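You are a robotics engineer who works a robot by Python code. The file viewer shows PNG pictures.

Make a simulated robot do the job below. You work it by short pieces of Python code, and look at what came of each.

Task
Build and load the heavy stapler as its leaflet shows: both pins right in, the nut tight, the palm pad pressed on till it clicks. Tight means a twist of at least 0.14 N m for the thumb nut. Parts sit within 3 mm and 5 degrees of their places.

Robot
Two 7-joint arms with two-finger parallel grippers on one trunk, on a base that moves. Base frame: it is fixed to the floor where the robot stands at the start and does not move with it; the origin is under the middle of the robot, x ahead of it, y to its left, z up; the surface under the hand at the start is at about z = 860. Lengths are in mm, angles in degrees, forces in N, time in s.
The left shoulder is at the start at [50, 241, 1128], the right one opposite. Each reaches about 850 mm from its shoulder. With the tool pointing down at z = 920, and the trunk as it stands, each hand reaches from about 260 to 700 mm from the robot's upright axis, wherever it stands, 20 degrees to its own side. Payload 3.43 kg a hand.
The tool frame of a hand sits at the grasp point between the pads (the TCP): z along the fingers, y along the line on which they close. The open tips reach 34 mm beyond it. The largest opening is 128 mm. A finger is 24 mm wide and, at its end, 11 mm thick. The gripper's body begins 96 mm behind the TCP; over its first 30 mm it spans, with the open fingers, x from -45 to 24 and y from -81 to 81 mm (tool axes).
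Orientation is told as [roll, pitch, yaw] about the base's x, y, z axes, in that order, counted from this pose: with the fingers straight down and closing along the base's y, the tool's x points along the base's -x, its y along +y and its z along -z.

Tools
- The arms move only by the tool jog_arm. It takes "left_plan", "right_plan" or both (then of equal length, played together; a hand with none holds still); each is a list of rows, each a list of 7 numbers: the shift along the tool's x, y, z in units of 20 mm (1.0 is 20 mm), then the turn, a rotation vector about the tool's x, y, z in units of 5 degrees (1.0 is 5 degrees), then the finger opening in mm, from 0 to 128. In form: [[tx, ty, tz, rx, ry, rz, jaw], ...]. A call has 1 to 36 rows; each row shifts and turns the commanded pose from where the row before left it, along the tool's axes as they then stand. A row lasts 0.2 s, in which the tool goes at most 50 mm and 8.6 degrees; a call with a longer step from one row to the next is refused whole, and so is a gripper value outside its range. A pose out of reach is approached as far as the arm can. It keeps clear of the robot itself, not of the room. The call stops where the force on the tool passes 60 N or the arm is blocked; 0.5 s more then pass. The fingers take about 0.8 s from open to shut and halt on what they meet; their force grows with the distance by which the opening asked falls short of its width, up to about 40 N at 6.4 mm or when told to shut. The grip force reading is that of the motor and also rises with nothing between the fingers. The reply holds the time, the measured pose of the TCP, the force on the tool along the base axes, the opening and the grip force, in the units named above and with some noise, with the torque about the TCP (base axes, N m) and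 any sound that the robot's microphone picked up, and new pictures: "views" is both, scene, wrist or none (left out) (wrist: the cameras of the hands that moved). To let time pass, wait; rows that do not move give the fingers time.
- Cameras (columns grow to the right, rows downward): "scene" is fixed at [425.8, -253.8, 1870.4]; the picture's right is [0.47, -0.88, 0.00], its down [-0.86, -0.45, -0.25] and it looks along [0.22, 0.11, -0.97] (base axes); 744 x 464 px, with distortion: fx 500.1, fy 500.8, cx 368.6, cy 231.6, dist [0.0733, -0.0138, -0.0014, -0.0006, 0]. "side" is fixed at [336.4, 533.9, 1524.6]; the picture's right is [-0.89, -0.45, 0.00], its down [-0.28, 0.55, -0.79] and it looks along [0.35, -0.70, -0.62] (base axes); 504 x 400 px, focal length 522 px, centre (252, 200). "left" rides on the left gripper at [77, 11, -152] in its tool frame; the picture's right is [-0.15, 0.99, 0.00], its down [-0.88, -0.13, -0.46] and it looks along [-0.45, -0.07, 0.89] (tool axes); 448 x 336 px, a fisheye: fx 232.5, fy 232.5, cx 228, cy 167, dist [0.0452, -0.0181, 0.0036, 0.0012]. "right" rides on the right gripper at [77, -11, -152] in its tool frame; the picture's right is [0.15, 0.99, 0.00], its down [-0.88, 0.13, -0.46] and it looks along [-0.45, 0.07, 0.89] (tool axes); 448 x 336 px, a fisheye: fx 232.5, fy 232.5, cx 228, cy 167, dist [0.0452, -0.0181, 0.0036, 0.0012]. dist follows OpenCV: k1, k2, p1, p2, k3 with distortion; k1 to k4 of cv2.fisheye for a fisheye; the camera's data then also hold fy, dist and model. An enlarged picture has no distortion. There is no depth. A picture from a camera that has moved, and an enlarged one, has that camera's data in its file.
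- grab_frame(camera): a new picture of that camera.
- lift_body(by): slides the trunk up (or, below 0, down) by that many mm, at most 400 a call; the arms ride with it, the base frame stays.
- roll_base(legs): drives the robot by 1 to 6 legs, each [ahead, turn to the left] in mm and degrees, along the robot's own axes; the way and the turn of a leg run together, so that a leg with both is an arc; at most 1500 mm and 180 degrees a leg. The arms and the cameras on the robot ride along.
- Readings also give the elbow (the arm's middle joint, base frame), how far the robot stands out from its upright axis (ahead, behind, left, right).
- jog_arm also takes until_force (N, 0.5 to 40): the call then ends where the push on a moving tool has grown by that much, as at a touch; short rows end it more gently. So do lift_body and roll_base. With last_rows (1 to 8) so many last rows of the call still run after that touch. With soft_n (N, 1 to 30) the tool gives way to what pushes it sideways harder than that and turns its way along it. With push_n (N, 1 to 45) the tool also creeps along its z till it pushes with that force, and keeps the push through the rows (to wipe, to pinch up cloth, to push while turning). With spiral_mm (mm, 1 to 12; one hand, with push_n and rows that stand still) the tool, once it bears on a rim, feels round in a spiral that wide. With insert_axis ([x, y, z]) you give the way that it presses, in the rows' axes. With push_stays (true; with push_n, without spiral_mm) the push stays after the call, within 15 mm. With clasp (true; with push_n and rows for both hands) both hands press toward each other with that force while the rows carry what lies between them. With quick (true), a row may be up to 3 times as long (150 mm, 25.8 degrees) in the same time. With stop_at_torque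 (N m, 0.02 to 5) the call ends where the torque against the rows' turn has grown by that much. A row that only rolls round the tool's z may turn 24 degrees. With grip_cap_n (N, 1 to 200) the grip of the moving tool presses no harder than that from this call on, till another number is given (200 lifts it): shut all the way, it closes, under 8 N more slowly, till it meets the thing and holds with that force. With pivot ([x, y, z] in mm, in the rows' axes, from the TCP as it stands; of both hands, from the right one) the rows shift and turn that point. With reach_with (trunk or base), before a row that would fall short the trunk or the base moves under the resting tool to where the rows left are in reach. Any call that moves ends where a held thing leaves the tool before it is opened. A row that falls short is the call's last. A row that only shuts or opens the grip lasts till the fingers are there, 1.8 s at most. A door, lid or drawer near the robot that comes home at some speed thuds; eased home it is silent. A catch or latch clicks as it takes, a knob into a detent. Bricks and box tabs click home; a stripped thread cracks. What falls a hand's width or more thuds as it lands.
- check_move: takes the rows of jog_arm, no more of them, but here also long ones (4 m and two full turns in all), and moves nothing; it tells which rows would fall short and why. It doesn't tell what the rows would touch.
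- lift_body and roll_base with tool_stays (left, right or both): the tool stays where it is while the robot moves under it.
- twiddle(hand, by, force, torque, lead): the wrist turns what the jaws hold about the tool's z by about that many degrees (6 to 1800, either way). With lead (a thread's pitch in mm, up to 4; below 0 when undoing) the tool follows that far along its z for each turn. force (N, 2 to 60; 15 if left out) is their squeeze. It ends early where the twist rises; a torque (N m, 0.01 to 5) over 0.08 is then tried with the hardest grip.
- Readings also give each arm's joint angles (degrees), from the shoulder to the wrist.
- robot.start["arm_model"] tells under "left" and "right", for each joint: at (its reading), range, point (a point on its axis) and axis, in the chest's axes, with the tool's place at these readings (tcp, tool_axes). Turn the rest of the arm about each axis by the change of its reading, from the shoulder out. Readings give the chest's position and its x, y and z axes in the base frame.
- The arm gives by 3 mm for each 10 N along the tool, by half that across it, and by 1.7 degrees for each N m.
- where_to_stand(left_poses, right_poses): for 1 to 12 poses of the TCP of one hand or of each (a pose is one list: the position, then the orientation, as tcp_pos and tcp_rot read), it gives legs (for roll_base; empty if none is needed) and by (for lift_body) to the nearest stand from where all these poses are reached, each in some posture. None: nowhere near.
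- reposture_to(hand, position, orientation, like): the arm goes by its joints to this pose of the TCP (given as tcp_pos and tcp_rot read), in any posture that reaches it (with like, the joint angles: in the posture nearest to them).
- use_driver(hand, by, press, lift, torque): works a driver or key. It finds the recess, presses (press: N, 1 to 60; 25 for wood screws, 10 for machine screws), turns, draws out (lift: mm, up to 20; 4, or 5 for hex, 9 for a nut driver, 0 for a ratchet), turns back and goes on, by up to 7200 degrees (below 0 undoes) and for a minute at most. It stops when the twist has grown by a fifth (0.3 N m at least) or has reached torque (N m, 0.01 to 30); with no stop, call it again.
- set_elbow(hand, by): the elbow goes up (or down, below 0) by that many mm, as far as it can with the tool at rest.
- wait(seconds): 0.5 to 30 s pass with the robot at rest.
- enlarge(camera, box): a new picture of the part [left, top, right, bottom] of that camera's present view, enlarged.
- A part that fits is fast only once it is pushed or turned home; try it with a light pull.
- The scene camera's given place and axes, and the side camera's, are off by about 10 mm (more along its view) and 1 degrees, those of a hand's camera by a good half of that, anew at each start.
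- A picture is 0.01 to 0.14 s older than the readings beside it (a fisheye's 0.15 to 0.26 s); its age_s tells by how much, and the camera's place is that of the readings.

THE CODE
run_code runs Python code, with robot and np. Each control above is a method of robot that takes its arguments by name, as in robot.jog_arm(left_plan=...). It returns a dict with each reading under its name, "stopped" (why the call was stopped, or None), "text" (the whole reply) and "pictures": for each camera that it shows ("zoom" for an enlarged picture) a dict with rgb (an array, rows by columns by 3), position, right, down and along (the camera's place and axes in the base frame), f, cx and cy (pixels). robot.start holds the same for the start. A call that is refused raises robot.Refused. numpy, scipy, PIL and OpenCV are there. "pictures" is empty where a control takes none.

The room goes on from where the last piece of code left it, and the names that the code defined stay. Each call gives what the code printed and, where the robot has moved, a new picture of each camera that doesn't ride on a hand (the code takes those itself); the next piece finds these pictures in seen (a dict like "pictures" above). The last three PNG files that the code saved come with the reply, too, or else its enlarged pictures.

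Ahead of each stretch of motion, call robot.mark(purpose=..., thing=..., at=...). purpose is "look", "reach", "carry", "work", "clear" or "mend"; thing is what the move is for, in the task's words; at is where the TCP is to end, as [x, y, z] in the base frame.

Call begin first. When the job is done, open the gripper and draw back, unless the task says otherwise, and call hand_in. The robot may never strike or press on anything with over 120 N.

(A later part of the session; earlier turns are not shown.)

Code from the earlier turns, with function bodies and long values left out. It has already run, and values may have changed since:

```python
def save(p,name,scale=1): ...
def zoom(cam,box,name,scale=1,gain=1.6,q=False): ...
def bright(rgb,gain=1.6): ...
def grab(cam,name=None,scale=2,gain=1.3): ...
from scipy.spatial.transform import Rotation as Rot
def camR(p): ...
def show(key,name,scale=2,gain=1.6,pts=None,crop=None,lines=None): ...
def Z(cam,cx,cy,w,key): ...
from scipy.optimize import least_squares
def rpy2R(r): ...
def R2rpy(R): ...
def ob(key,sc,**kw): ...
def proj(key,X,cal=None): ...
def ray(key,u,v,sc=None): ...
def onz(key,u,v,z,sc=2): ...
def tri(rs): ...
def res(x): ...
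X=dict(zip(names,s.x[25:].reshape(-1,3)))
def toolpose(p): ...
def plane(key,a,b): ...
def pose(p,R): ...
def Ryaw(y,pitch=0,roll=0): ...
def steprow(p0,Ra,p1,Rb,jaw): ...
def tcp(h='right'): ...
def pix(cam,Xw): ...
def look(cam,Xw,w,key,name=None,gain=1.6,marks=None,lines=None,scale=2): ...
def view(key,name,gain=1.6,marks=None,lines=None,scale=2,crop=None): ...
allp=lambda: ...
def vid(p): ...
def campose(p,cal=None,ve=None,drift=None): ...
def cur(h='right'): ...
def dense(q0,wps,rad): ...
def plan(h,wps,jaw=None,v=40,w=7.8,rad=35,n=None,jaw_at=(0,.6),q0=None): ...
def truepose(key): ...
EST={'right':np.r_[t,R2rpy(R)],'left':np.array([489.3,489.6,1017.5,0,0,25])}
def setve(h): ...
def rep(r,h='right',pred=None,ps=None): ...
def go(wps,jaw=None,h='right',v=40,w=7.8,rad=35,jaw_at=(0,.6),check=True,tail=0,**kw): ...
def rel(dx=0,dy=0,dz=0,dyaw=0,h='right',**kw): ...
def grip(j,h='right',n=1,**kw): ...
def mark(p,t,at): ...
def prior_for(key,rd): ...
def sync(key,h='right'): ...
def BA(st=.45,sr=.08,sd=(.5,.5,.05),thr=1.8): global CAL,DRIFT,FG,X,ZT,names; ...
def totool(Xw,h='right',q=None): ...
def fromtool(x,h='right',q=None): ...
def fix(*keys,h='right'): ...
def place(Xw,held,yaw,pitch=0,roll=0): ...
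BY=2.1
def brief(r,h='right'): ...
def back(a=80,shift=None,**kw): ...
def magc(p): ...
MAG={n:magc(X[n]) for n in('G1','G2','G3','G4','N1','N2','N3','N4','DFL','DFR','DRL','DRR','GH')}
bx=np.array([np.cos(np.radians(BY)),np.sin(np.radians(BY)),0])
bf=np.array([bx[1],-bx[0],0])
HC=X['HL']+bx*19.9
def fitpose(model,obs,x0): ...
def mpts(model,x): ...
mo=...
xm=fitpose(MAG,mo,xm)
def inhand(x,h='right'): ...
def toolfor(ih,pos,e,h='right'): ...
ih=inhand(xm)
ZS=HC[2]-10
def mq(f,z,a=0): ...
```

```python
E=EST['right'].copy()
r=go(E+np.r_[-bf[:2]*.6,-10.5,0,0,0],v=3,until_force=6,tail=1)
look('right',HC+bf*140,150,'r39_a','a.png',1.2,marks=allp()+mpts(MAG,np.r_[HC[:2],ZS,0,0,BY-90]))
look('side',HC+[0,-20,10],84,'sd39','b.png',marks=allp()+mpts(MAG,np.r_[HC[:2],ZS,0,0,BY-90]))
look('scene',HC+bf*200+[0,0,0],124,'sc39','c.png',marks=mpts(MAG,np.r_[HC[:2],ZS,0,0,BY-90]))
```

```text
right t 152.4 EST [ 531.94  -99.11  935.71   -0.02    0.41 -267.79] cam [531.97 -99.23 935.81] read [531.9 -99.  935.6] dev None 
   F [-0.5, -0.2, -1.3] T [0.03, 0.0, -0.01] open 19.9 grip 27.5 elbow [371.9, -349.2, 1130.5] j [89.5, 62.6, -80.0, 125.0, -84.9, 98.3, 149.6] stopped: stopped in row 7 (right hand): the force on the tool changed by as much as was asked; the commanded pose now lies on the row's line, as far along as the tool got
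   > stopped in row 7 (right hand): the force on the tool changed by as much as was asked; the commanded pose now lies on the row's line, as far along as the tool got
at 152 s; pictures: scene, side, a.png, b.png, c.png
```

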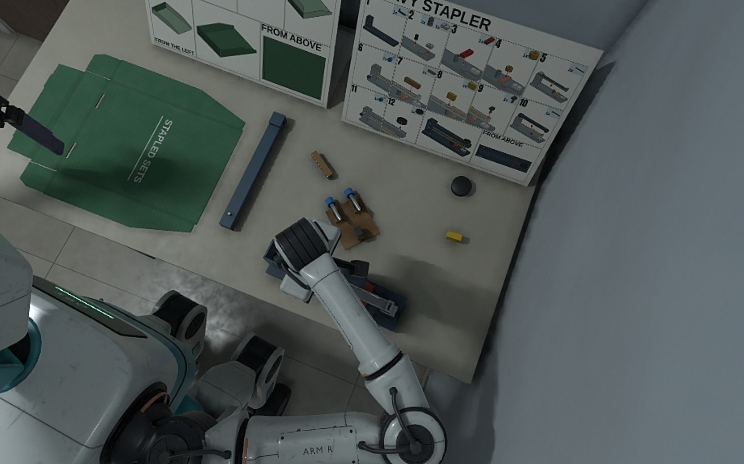

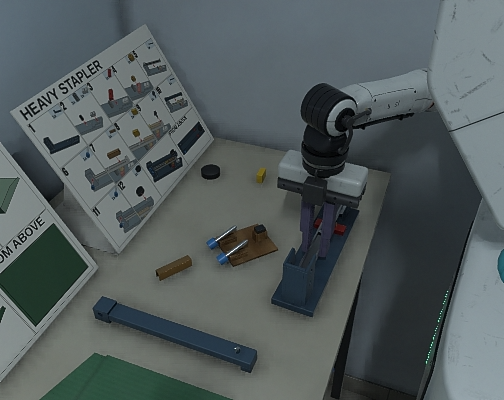

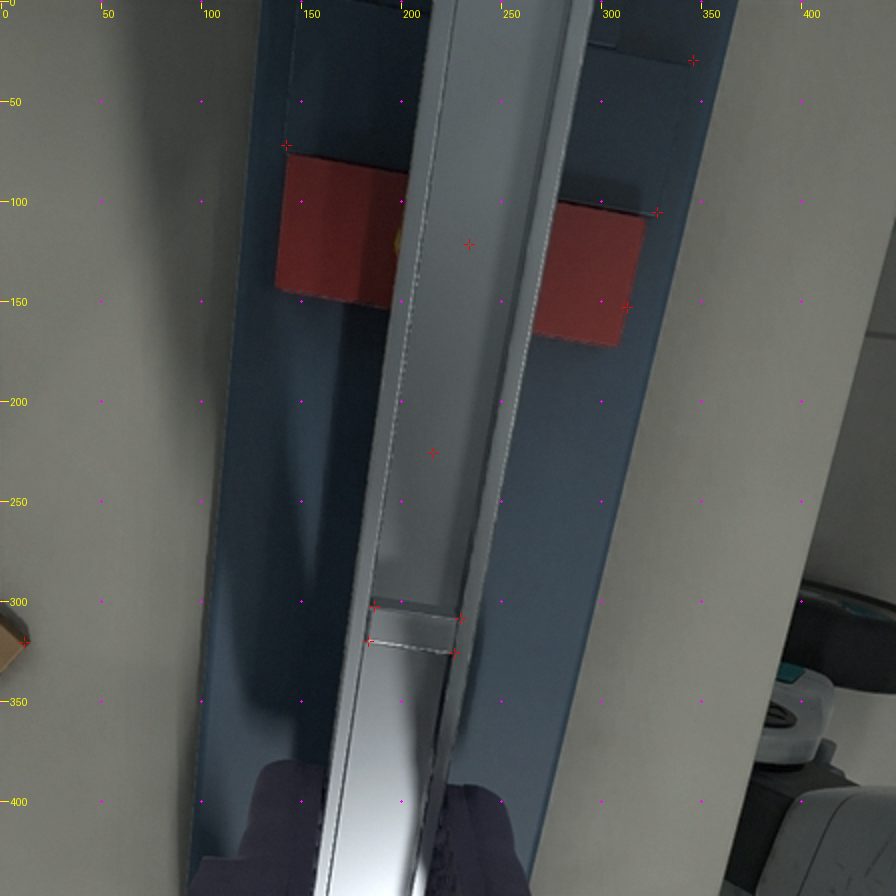

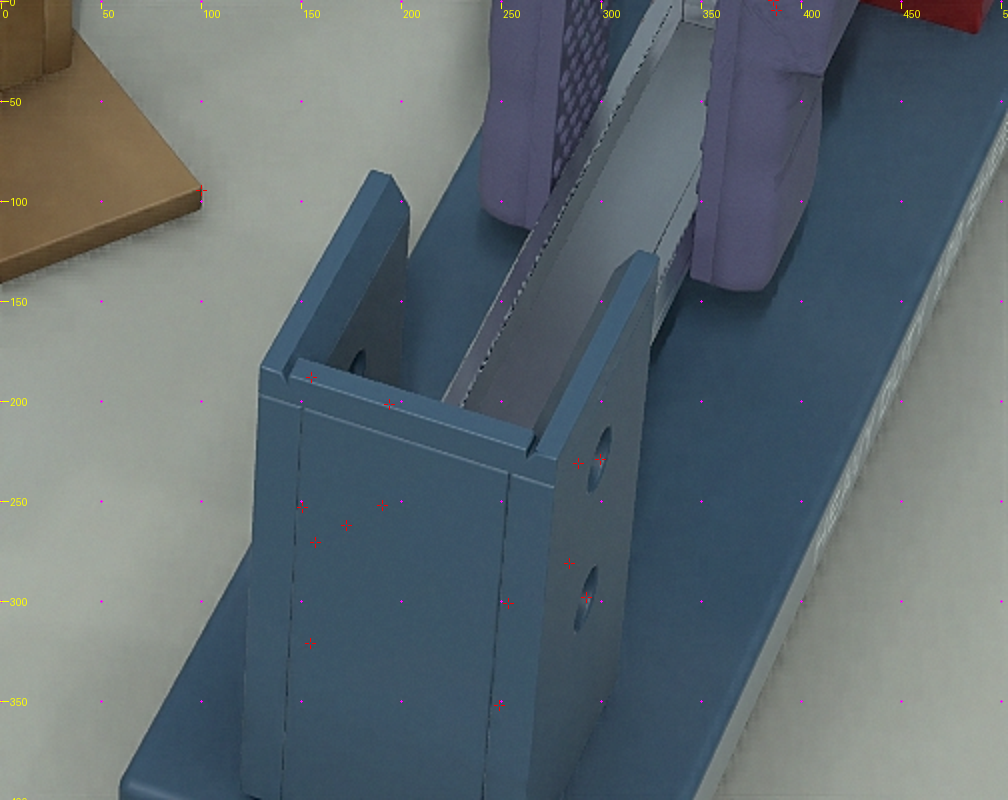

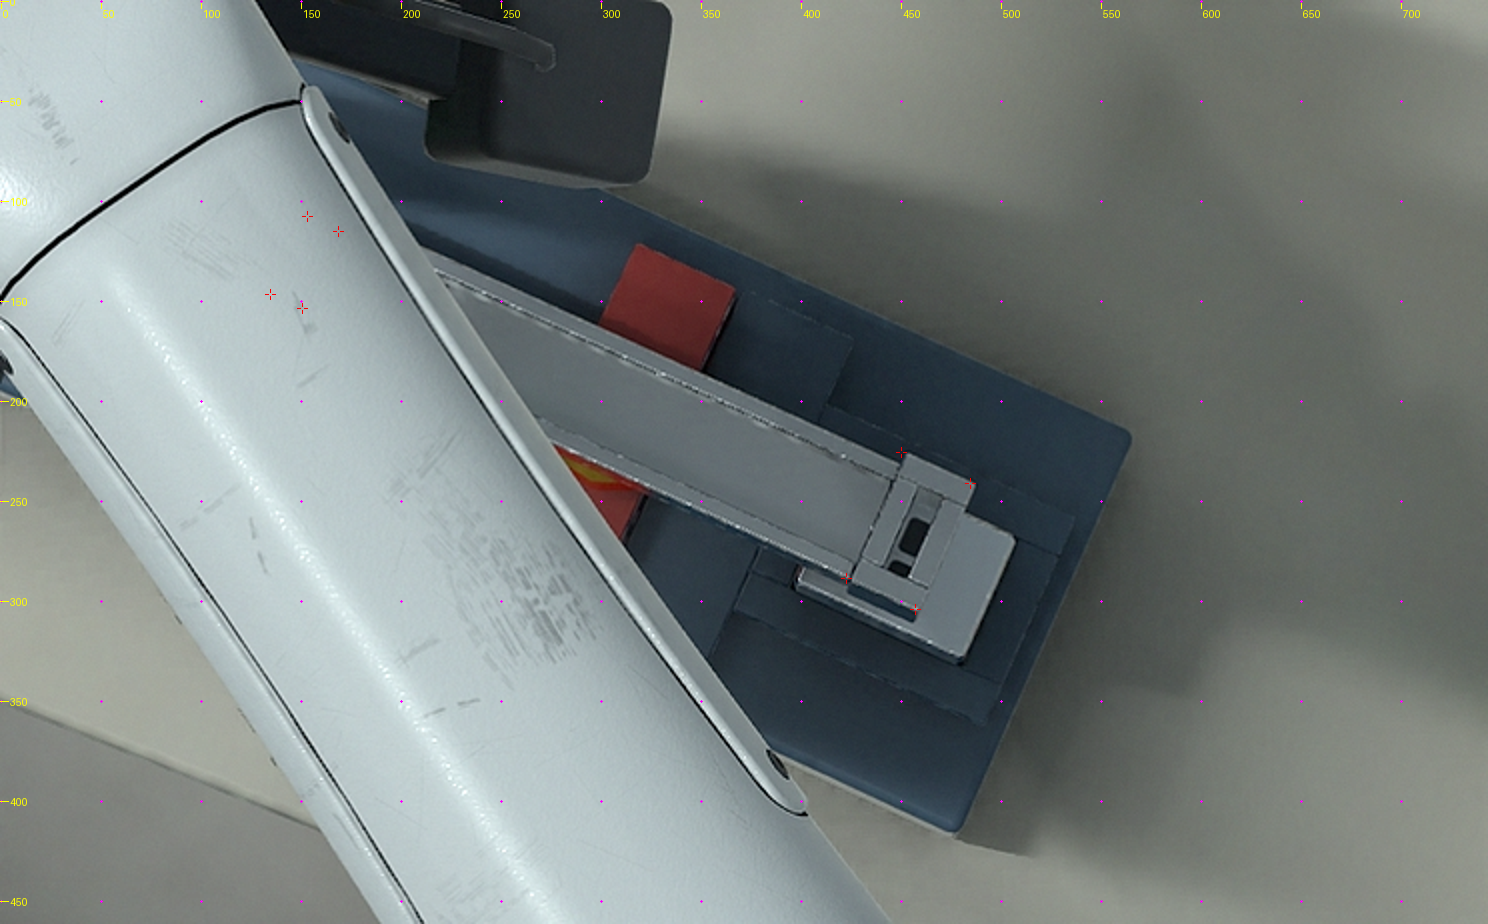

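```python
def axis(tip,views):
    Ns=[]
    for k,a,b in views:
        o,d1=ray(k,*a,2); _,d2=ray(k,*b,2); n=np.cross(d1,d2); Ns.append(n/np.linalg.norm(n))
    d=np.linalg.svd(np.array(Ns))[2][-1]; d*=np.sign(d[2]); print(np.degrees(np.array(Ns)@d),'heading',np.degrees(np.arctan2(d[1],d[0])),'tilt',np.degrees(np.arcsin(d[2]))); return d
d1=axis(X['p1t'],[('sc_tray',(502,338),(602,519)),('sd_tray',(309,531),(559,344)),('r0_tray',(708,559),(556,491)),('r1_b',(697,614),(499,482))])
d2=axis(X['p2t'],[('sc_tray',(727,228),(835,404)),('sd_tray',(186,356),(429,171)),('r0_tray',(542,683),(385,630)),('r1_b',(568,766),(368,654))])
def ring(c,d,r,n=32):
    a=np.cross(d,[0,0,1.]) if abs(d[2])<.9 else np.array([1.,0,0]); a/=np.linalg.norm(a); b=np.cross(d,a); t=np.linspace(0,2*np.pi,n+1)[:,None]; return c+r*(np.cos(t)*a+np.sin(t)*b)
def pinlines(tip,d,L=51,H=16,R=9): return [ring(tip-d*7,d,4),ring(tip-d*L,d,4),ring(tip-d*L,d,R),ring(tip-d*(L+H),d,R),[tip,tip-d*(L+H)]]
Ls=pinlines(X['p1t'],d1)+pinlines(X['p2t'],d2)
view('sd_tray','a.png',lines=Ls,scale=4,crop=(20,70,300,340)); view('sc_tray','b.png',lines=Ls,scale=4,crop=(190,50,450,290))
print(X['p1t'],X['p2t'],X['p1t']-67*d1)
```

```text
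[-0.28 -0.08 -0.13  0.48] heading -126.66879069520247 tilt 25.812387446970977
[ 0.02  0.19 -0.18 -0.03] heading -126.62841288391647 tilt 26.232725272942048
[651.55 -79.25 892.92] [ 686.96 -105.11  893.16] [687.57 -30.87 863.74]
at 152 s; pictures: a.png, b.png
```

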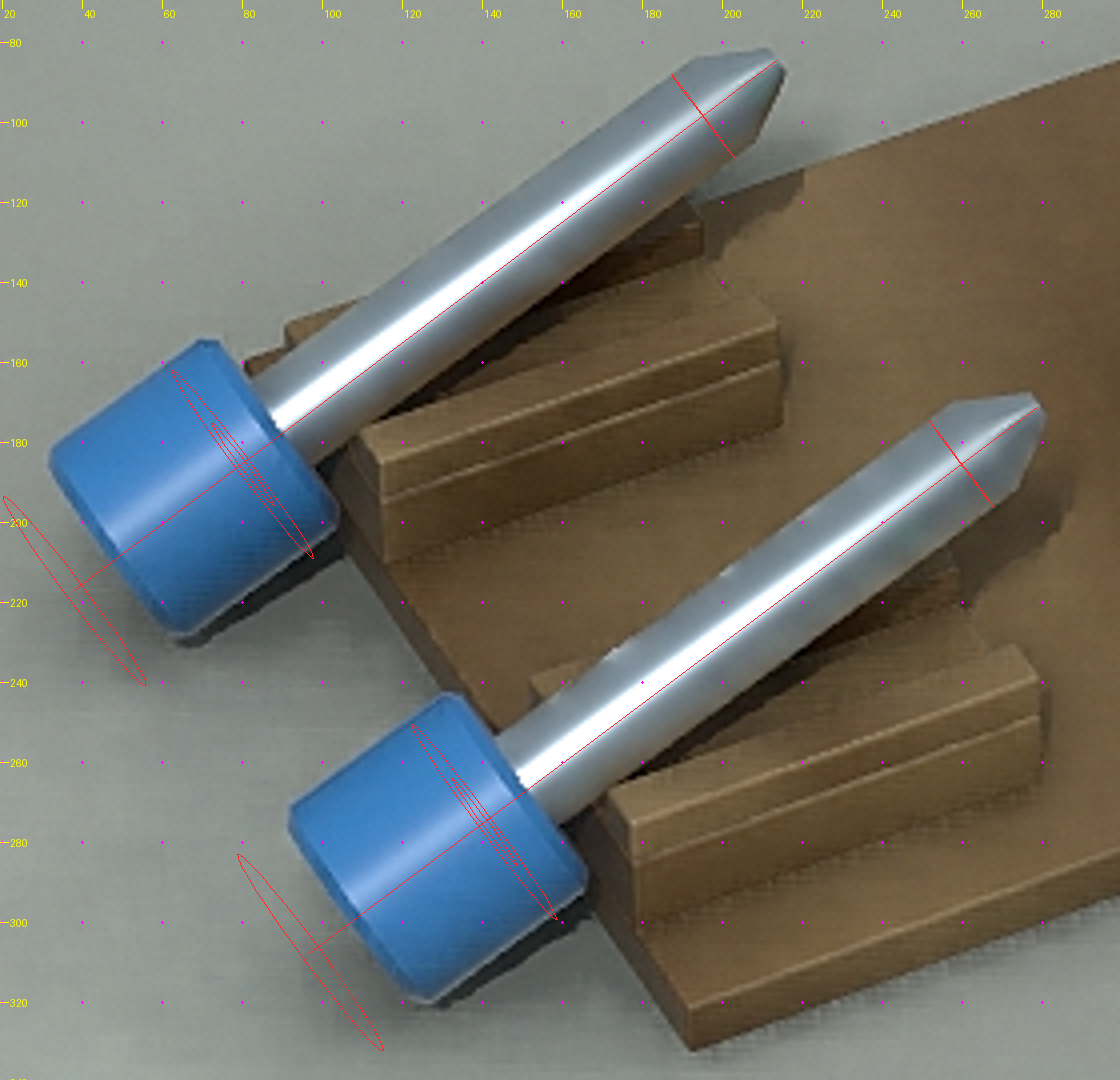

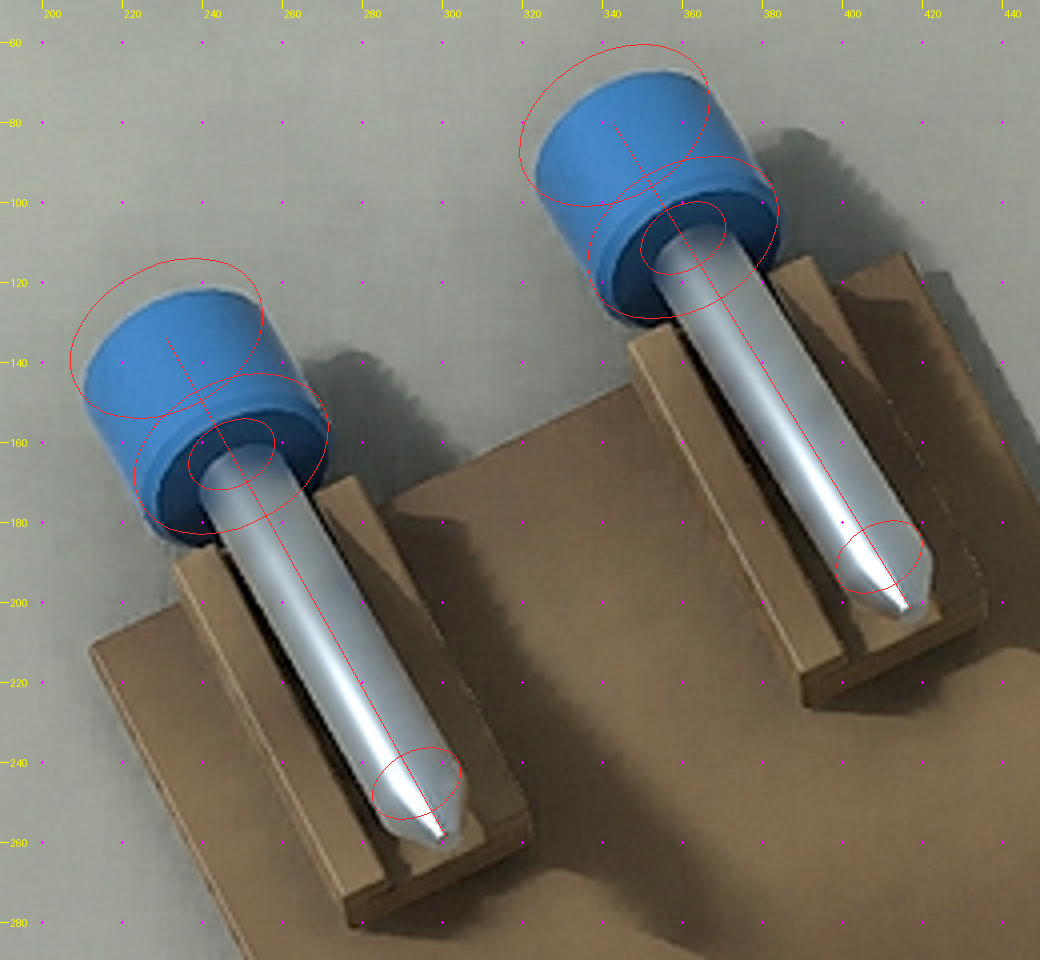

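```python
PH=-126.65; PT=25.8
def pdir(h=PH,t=PT): return np.array([np.cos(np.radians(h))*np.cos(np.radians(t)),np.sin(np.radians(h))*np.cos(np.radians(t)),np.sin(np.radians(t))])
def pinlines(tip,d,L=48,H=15,R=9): return [ring(tip-d*5.5,d,4),ring(tip-d*L,d,4),ring(tip-d*(L+1),d,R),ring(tip-d*(L+H-1),d,R),[tip,tip-d*(L+H)]]
def pingrasp(tip,depth): return place(tip,[-61,0,34-depth],PH,-PT)
q=pingrasp(X['p1t'],2.5); qh=pingrasp(X['p1t'],-22); print(q,qh,fromtool([12,0,34],q=q))
mark('clear','magazine',[532,-99,985]); grip(34)
mark('reach','pin',q); E=EST['right']
go([[E[0],E[1],992,0,0,E[5]],[650,-60,995,0,-12,-175],pingrasp(X['p1t'],-55),qh],rad=[35,50,20],tail=3)
look('right',X['p1t']-40*pdir(),120,'r40_a','a.png',marks=allp(),lines=pinlines(X['p1t'],pdir()))
look('side',X['p1t']-40*pdir(),84,'sd40','b.png',marks=allp(),lines=pinlines(X['p1t'],pdir()))
look('scene',HC+bf*200+[0,0,0],124,'sc40','c.png',marks=mpts(MAG,np.r_[HC[:2],ZS,0,0,BY-90]))
```

```text
[ 692.52  -24.19  894.73    0.    -25.8  -126.65] [ 698.88  -15.63  916.78    0.    -25.8  -126.65] [690.13 -27.39 858.89]
right t 152.9 EST [ 531.98  -99.11  935.71   -0.02    0.41 -267.79] cam [532.02 -99.2  935.82] read [532.  -99.  935.6] dev [ 0.07  0.01  0.01 -0.01 -0.   -0.  ] 
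   F [-0.2, 0.0, 0.5] T [-0.01, 0.0, -0.01] open 34.0 grip 0.1 elbow [371.9, -349.2, 1130.5] j [89.5, 62.6, -80.0, 125.0, -84.9, 98.3, 149.5] stopped: None
right t 158.0 EST [ 699.02  -16.28  917.     -0.12  -25.82 -126.8 ] cam [700.07 -15.1  916.85] read [698.  -17.6 917.2] dev [ 0.15 -0.72  0.24 -0.13 -0.02 -0.16] 
   F [-0.4, -0.3, 1.0] T [0.01, -0.02, -0.01] open 34.0 grip 0.2 elbow [523.5, -114.3, 1174.5] j [100.3, 8.6, -111.9, 53.9, -75.1, 105.3, -12.9] stopped: None
at 158 s; pictures: scene, side, a.png, b.png, c.png
```

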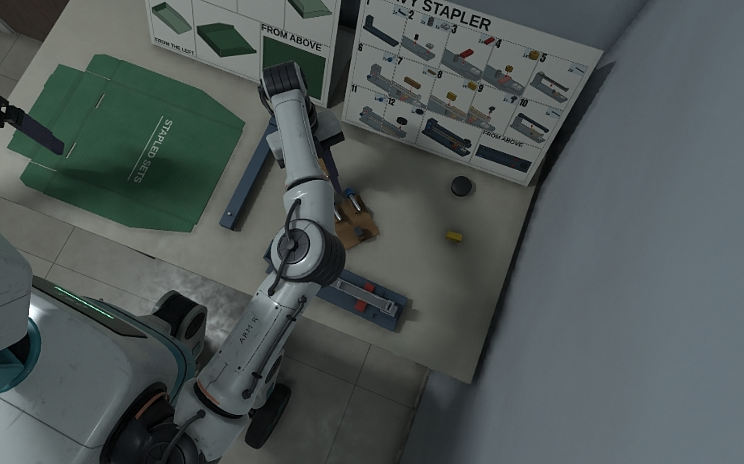

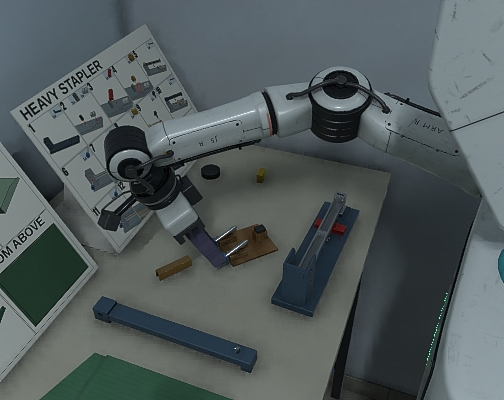

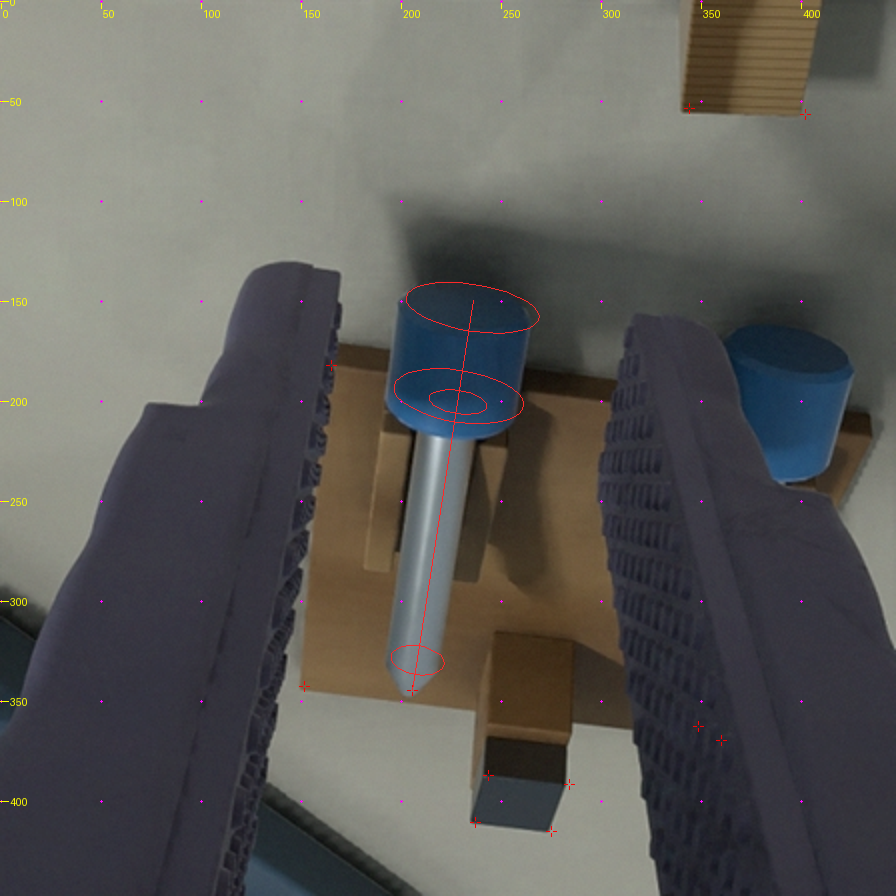

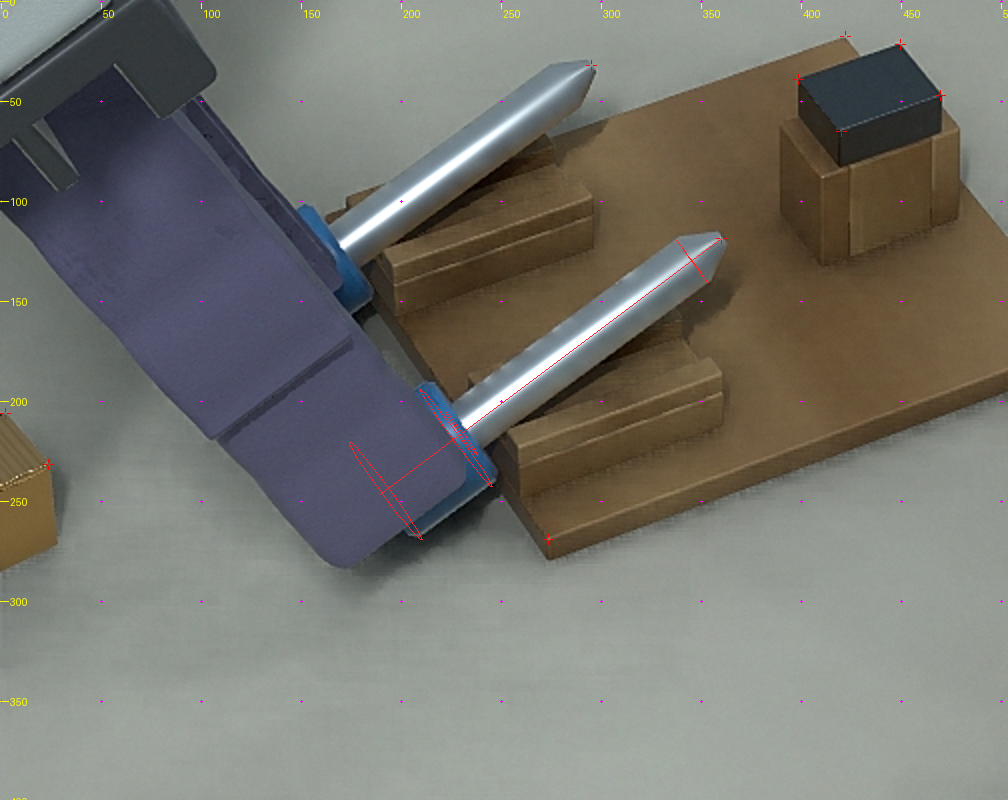

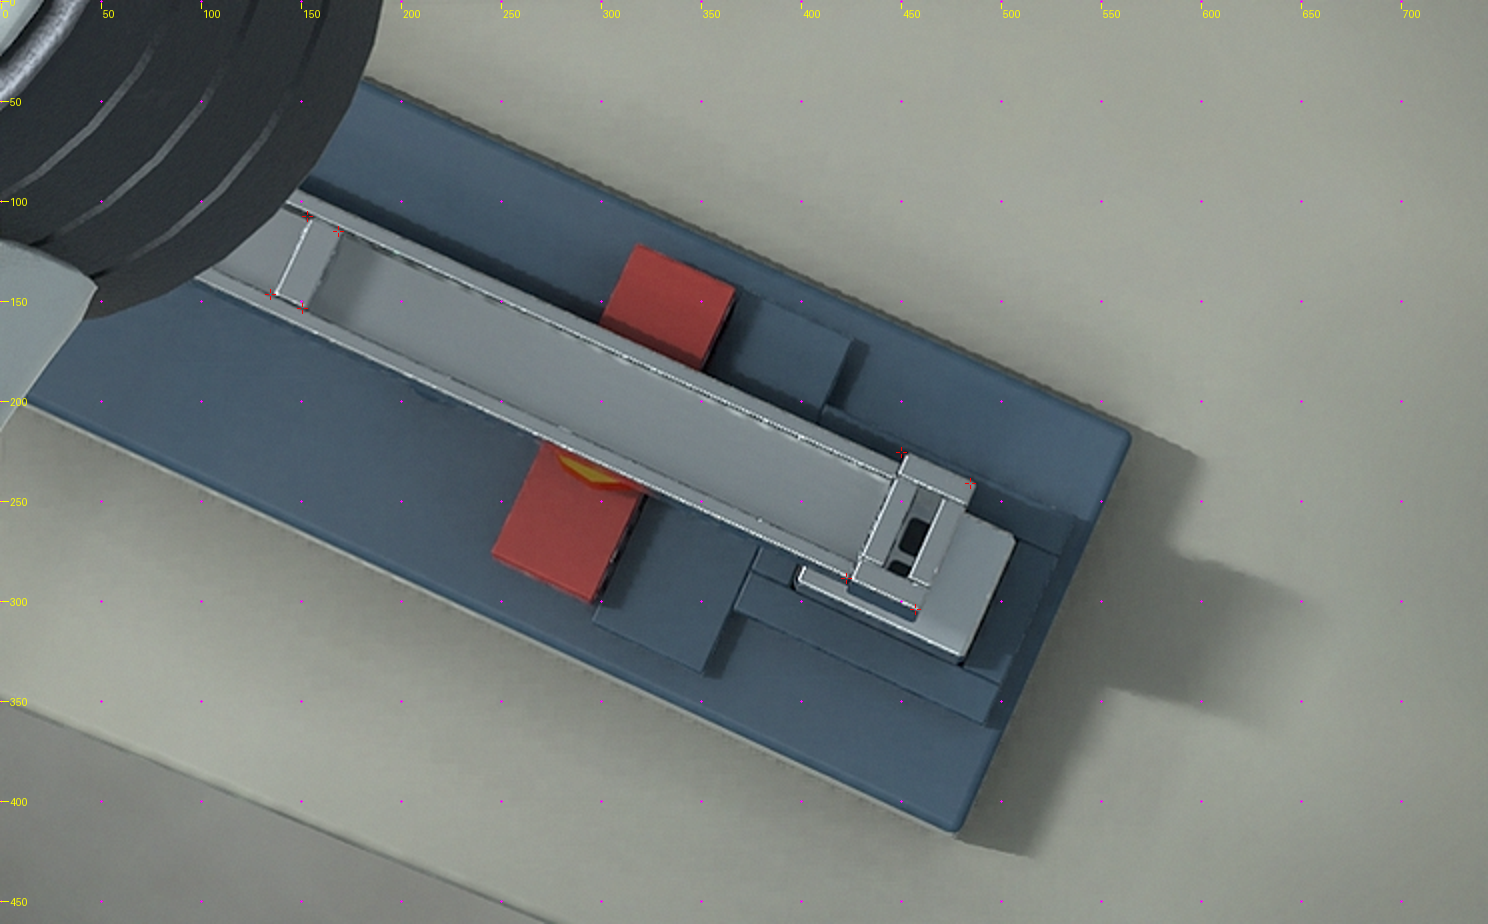

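```python
ob('r40_a',2,S4=(682,112),S3=(800,116),T2=(301,689),D1=(484,776),D4=(566,783),D3=(549,831),D2=(471,823)); fix('r40_a')
PT=25.0
look('right',X['p1t']-45*pdir(),76,'r40_b','a.png',2,marks=allp(),lines=pinlines(X['p1t'],pdir(PH,PT),47.5,15.5))
Ls=pinlines(X['p1t'],pdir(PH,PT),47.5,15.5)+pinlines(X['p2t'],pdir(PH,PT),47.5,15.5)
view('r0_tray','b.png',lines=Ls,scale=4,crop=(180,220,410,390)); view('sd_tray','c.png',lines=Ls,scale=4,crop=(20,70,300,340))
```

```text
fix [ 0.71 -0.03 -0.02 -0.02 -0.01  0.  ] res 0.8842669840754525
EST [ 699.73  -16.31  916.98   -0.1   -25.82 -126.8 ]
at 158 s; pictures: a.png, b.png, c.png
```

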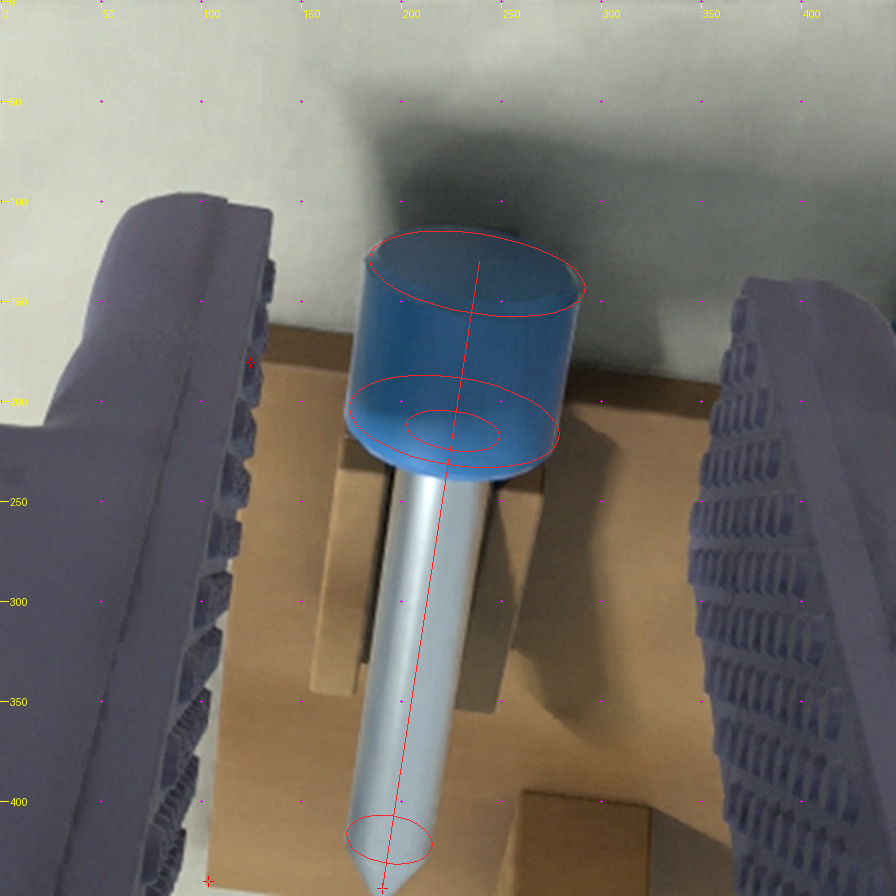

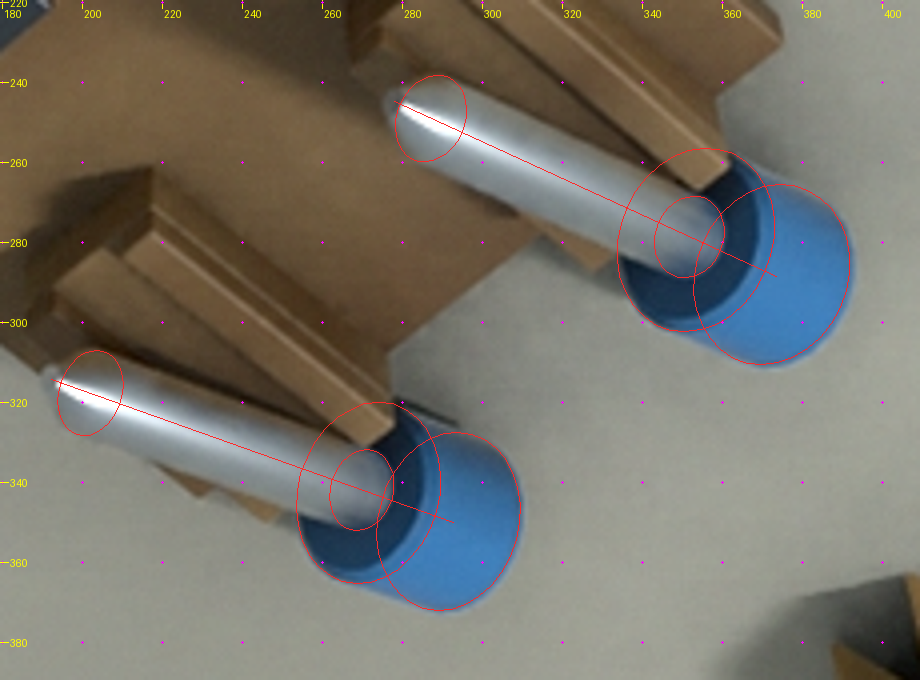

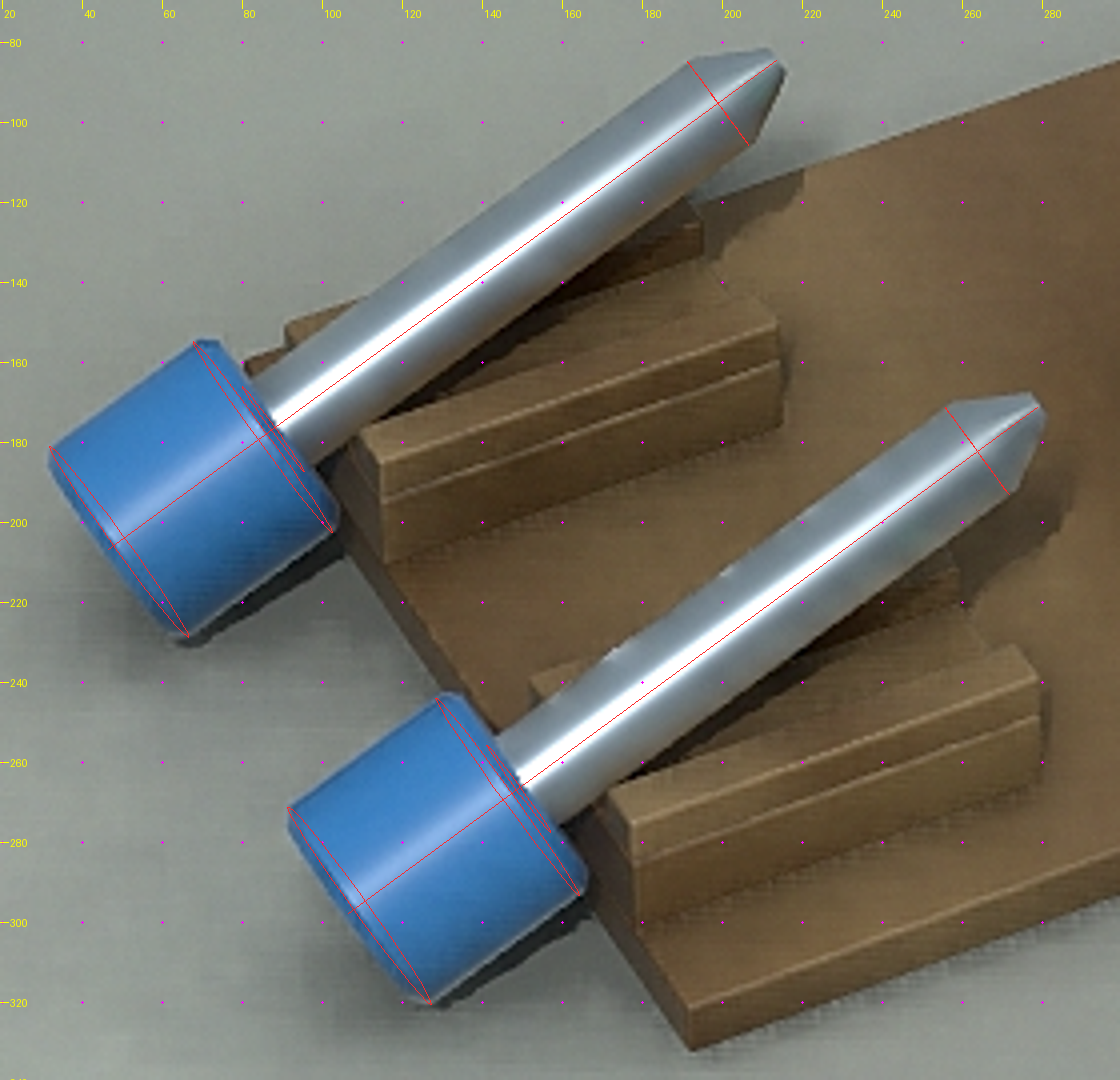

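```python
PH=-126.5
def pinlines(tip,d,L=47,H=16,R=9): return [ring(tip-d*5.5,d,4),ring(tip-d*L,d,4),ring(tip-d*(L+1),d,R),ring(tip-d*(L+H-1),d,R),[tip,tip-d*(L+H)]]
def pingrasp(tip,depth): return place(tip,[-60.3,0,34-depth],PH,-PT)
r=go([pingrasp(X['p1t'],-12),pingrasp(X['p1t'],4)],v=4,rad=4,until_force=3)
print(totool(X['p1t']),fromtool([12,0,34]))
look('right',X['p1t']-45*pdir(),90,'r41_a','a.png',2,marks=allp(),lines=pinlines(X['p1t'],pdir(PH,PT)))
look('side',X['p1t']-40*pdir(),84,'sd41','b.png',marks=[fromtool([s*12,-17,34]) for s in(-1,1)],lines=pinlines(X['p1t'],pdir(PH,PT)))
```

```text
right t 160.1 EST [ 691.43  -24.34  895.1     0.07  -25.16 -126.42] cam [691.91 -22.41 895.04] read [690.6 -24.7 896.1] dev [-0.35  1.57  0.95  0.11 -0.26  0.13] 
   F [0.5, 2.3, 1.2] T [0.06, 0.02, -0.04] open 34.0 grip 0.2 elbow [521.1, -129.6, 1168.6] j [99.2, 11.5, -112.4, 59.3, -76.1, 102.2, -10.7] stopped: None
[-60.49   0.48  30.82] [689.33 -27.26 859.22]
at 160 s; pictures: scene, side, a.png, b.png
```

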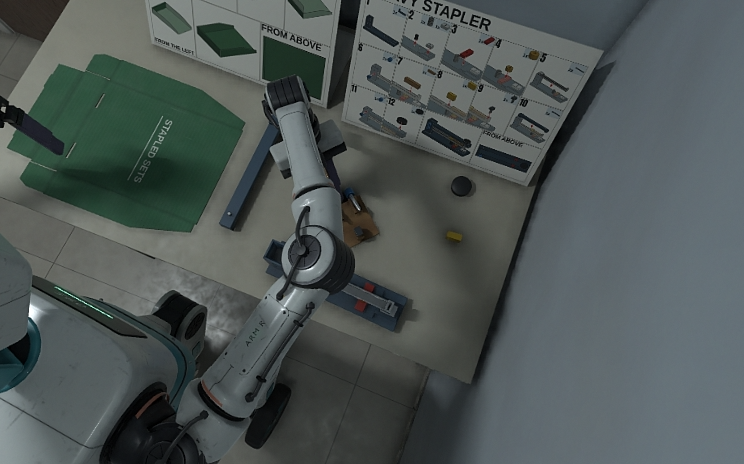

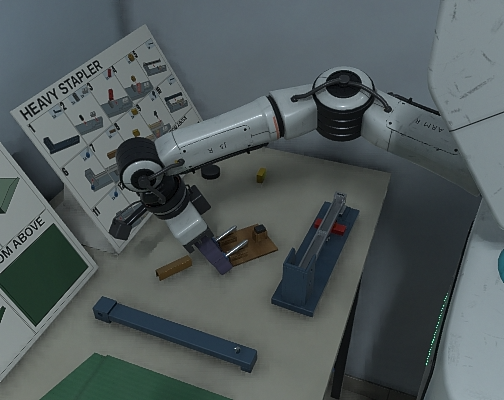

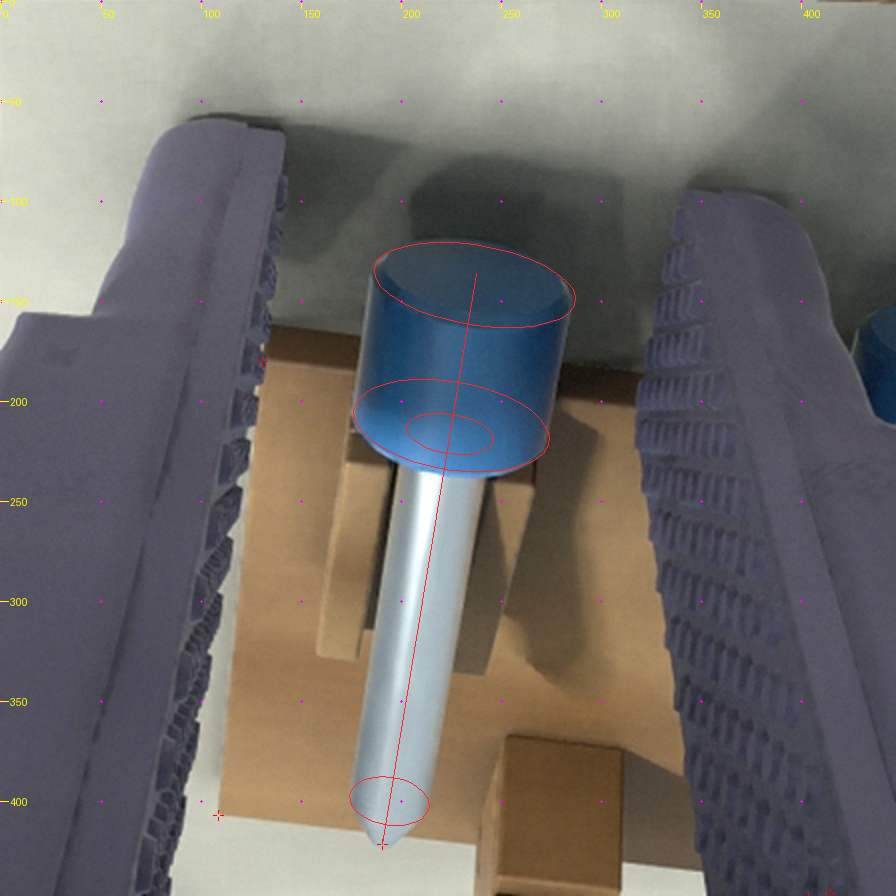

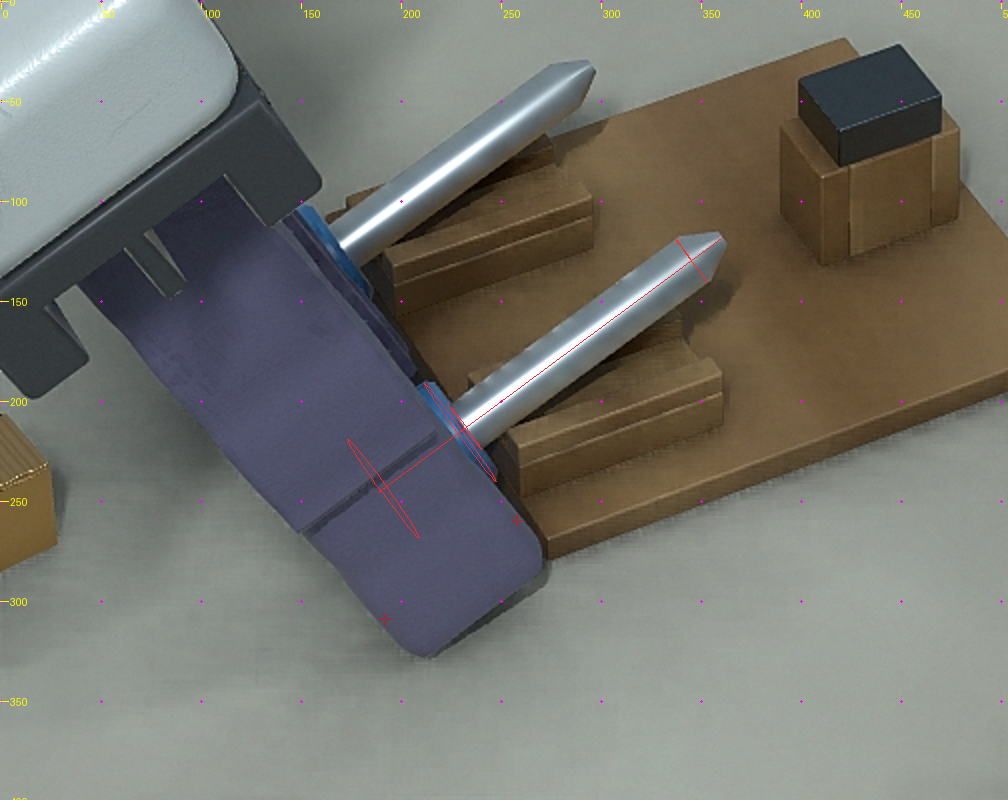

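```python
r=grip(0,n=2,grip_cap_n=30)
look('right',X['p1t']-38*pdir(),100,'r42_a','a.png',2,lines=pinlines(X['p1t'],pdir(PH,PT)))
look('side',X['p1t']-40*pdir(),84,'sd42','b.png',lines=pinlines(X['p1t'],pdir(PH,PT)))
```

```text
right t 161.5 EST [ 691.33  -24.64  895.6     0.03  -25.17 -126.41] cam [691.96 -24.68 896.09] read [690.5 -25.2 896.1] dev [-0.2  -0.6   1.   -0.07 -0.02  0.02] 
   F [-0.7, -0.8, 2.8] T [-0.01, 0.04, -0.01] open 16.5 grip 29.7 elbow [523.3, -129.1, 1168.5] j [99.2, 11.7, -112.3, 59.3, -76.1, 102.2, -10.7] stopped: None
at 162 s; pictures: scene, side, a.png, b.png
```

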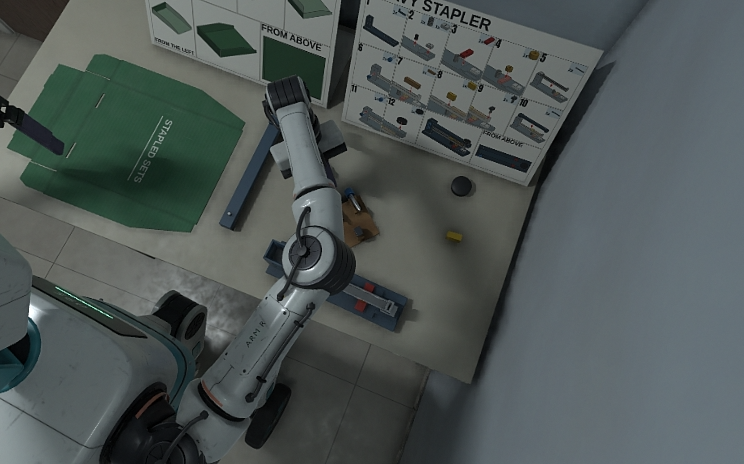

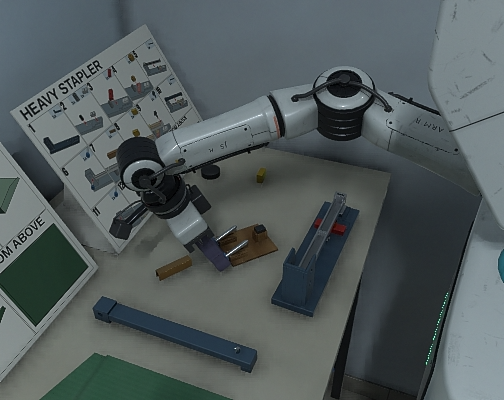

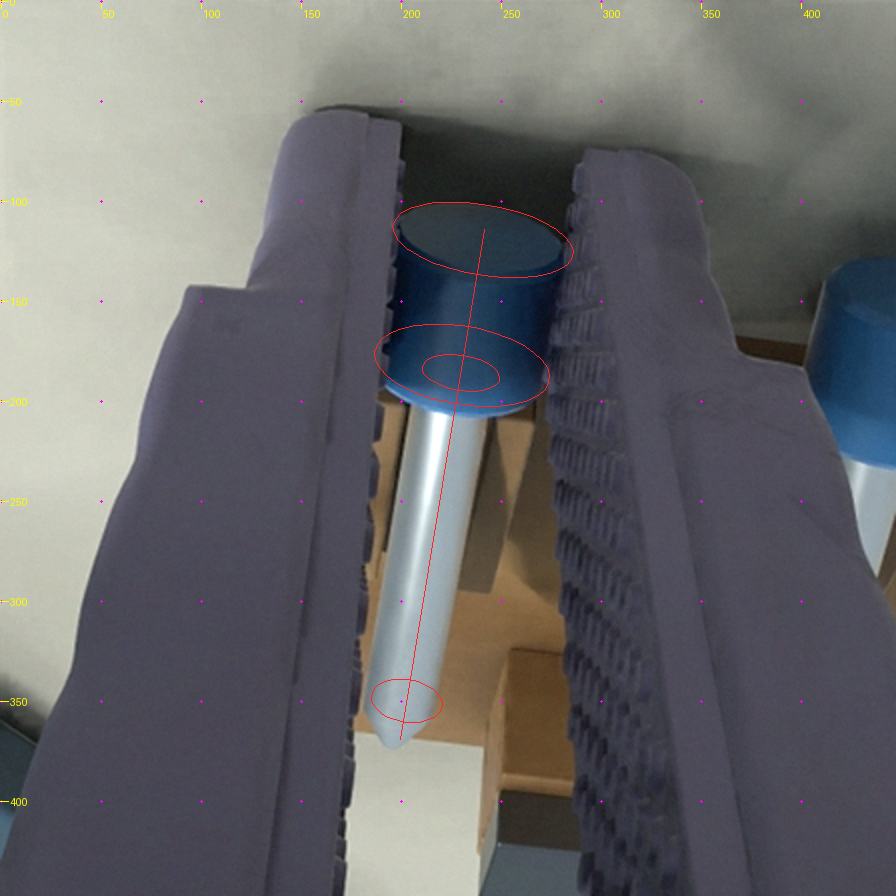

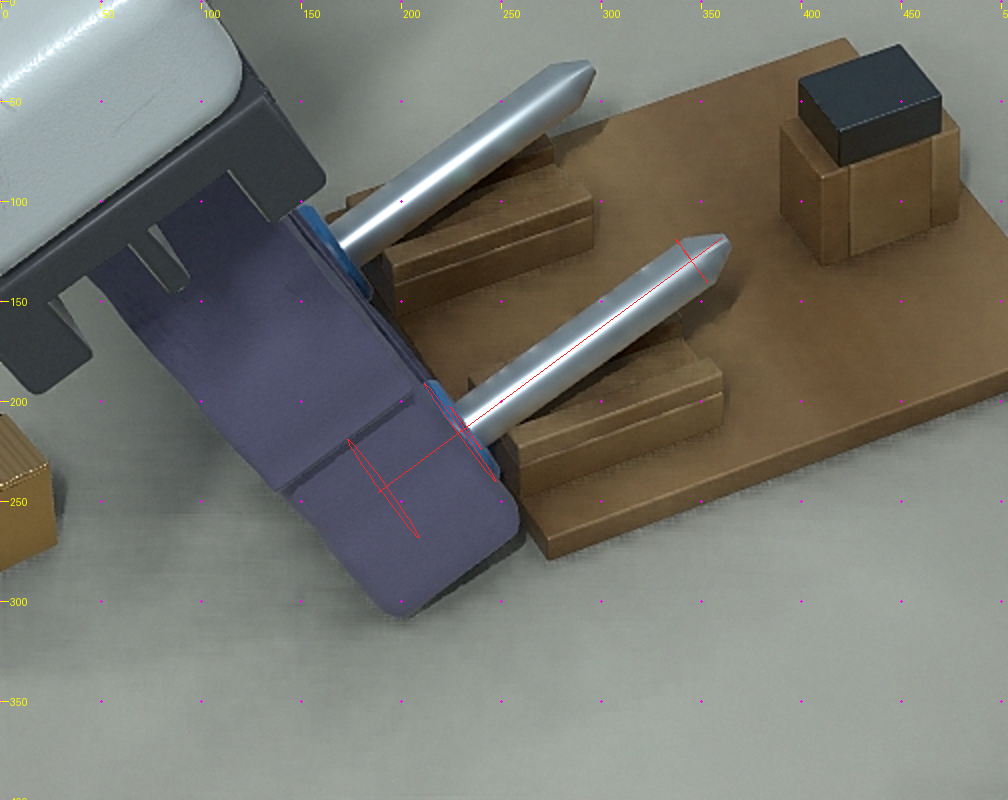

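```python
hp=np.array([-61,0,31.]); q=place(X['HL']-bx*6,hp,BY); print(q); E=EST['right'].copy()
mark('carry','pin',q)
go([E+[4,8,45,0,3,4],[575,0,1018,0,-10,-58],np.r_[q[0],q[1]+3,1018,0,0,BY],q],v=32,w=7,rad=[25,50,28],tail=3)
look('right',X['HL']-bx*20,110,'r43_a','a.png',2,marks=allp(),lines=pinlines(fromtool(hp),-rpy2R(EST['right'][3:])[:,0]))
look('side',X['HL']-bx*20,84,'sd43','b.png',marks=allp(),lines=pinlines(fromtool(hp),-rpy2R(EST['right'][3:])[:,0]))
look('scene',X['HL']-bx*20,124,'sc43','c.png',marks=allp(),lines=pinlines(fromtool(hp),-rpy2R(EST['right'][3:])[:,0]))
```

```text
[442.02 -18.79 942.68   0.     0.     2.1 ]
right t 166.8 EST [441.09 -19.63 940.33   0.08   0.11   2.04] cam [440.56 -20.05 939.62] read [441.4 -19.4 940.5] dev [-1.04 -0.94 -2.62  0.09  0.12 -0.06] 
   F [0.5, -1.3, -0.3] T [0.06, -0.01, -0.01] open 16.5 grip 28.9 elbow [413.0, -318.1, 1177.6] j [103.9, 52.6, -91.4, 141.8, -77.0, 89.3, -94.0] stopped: None
at 167 s; pictures: scene, side, a.png, b.png, c.png
```

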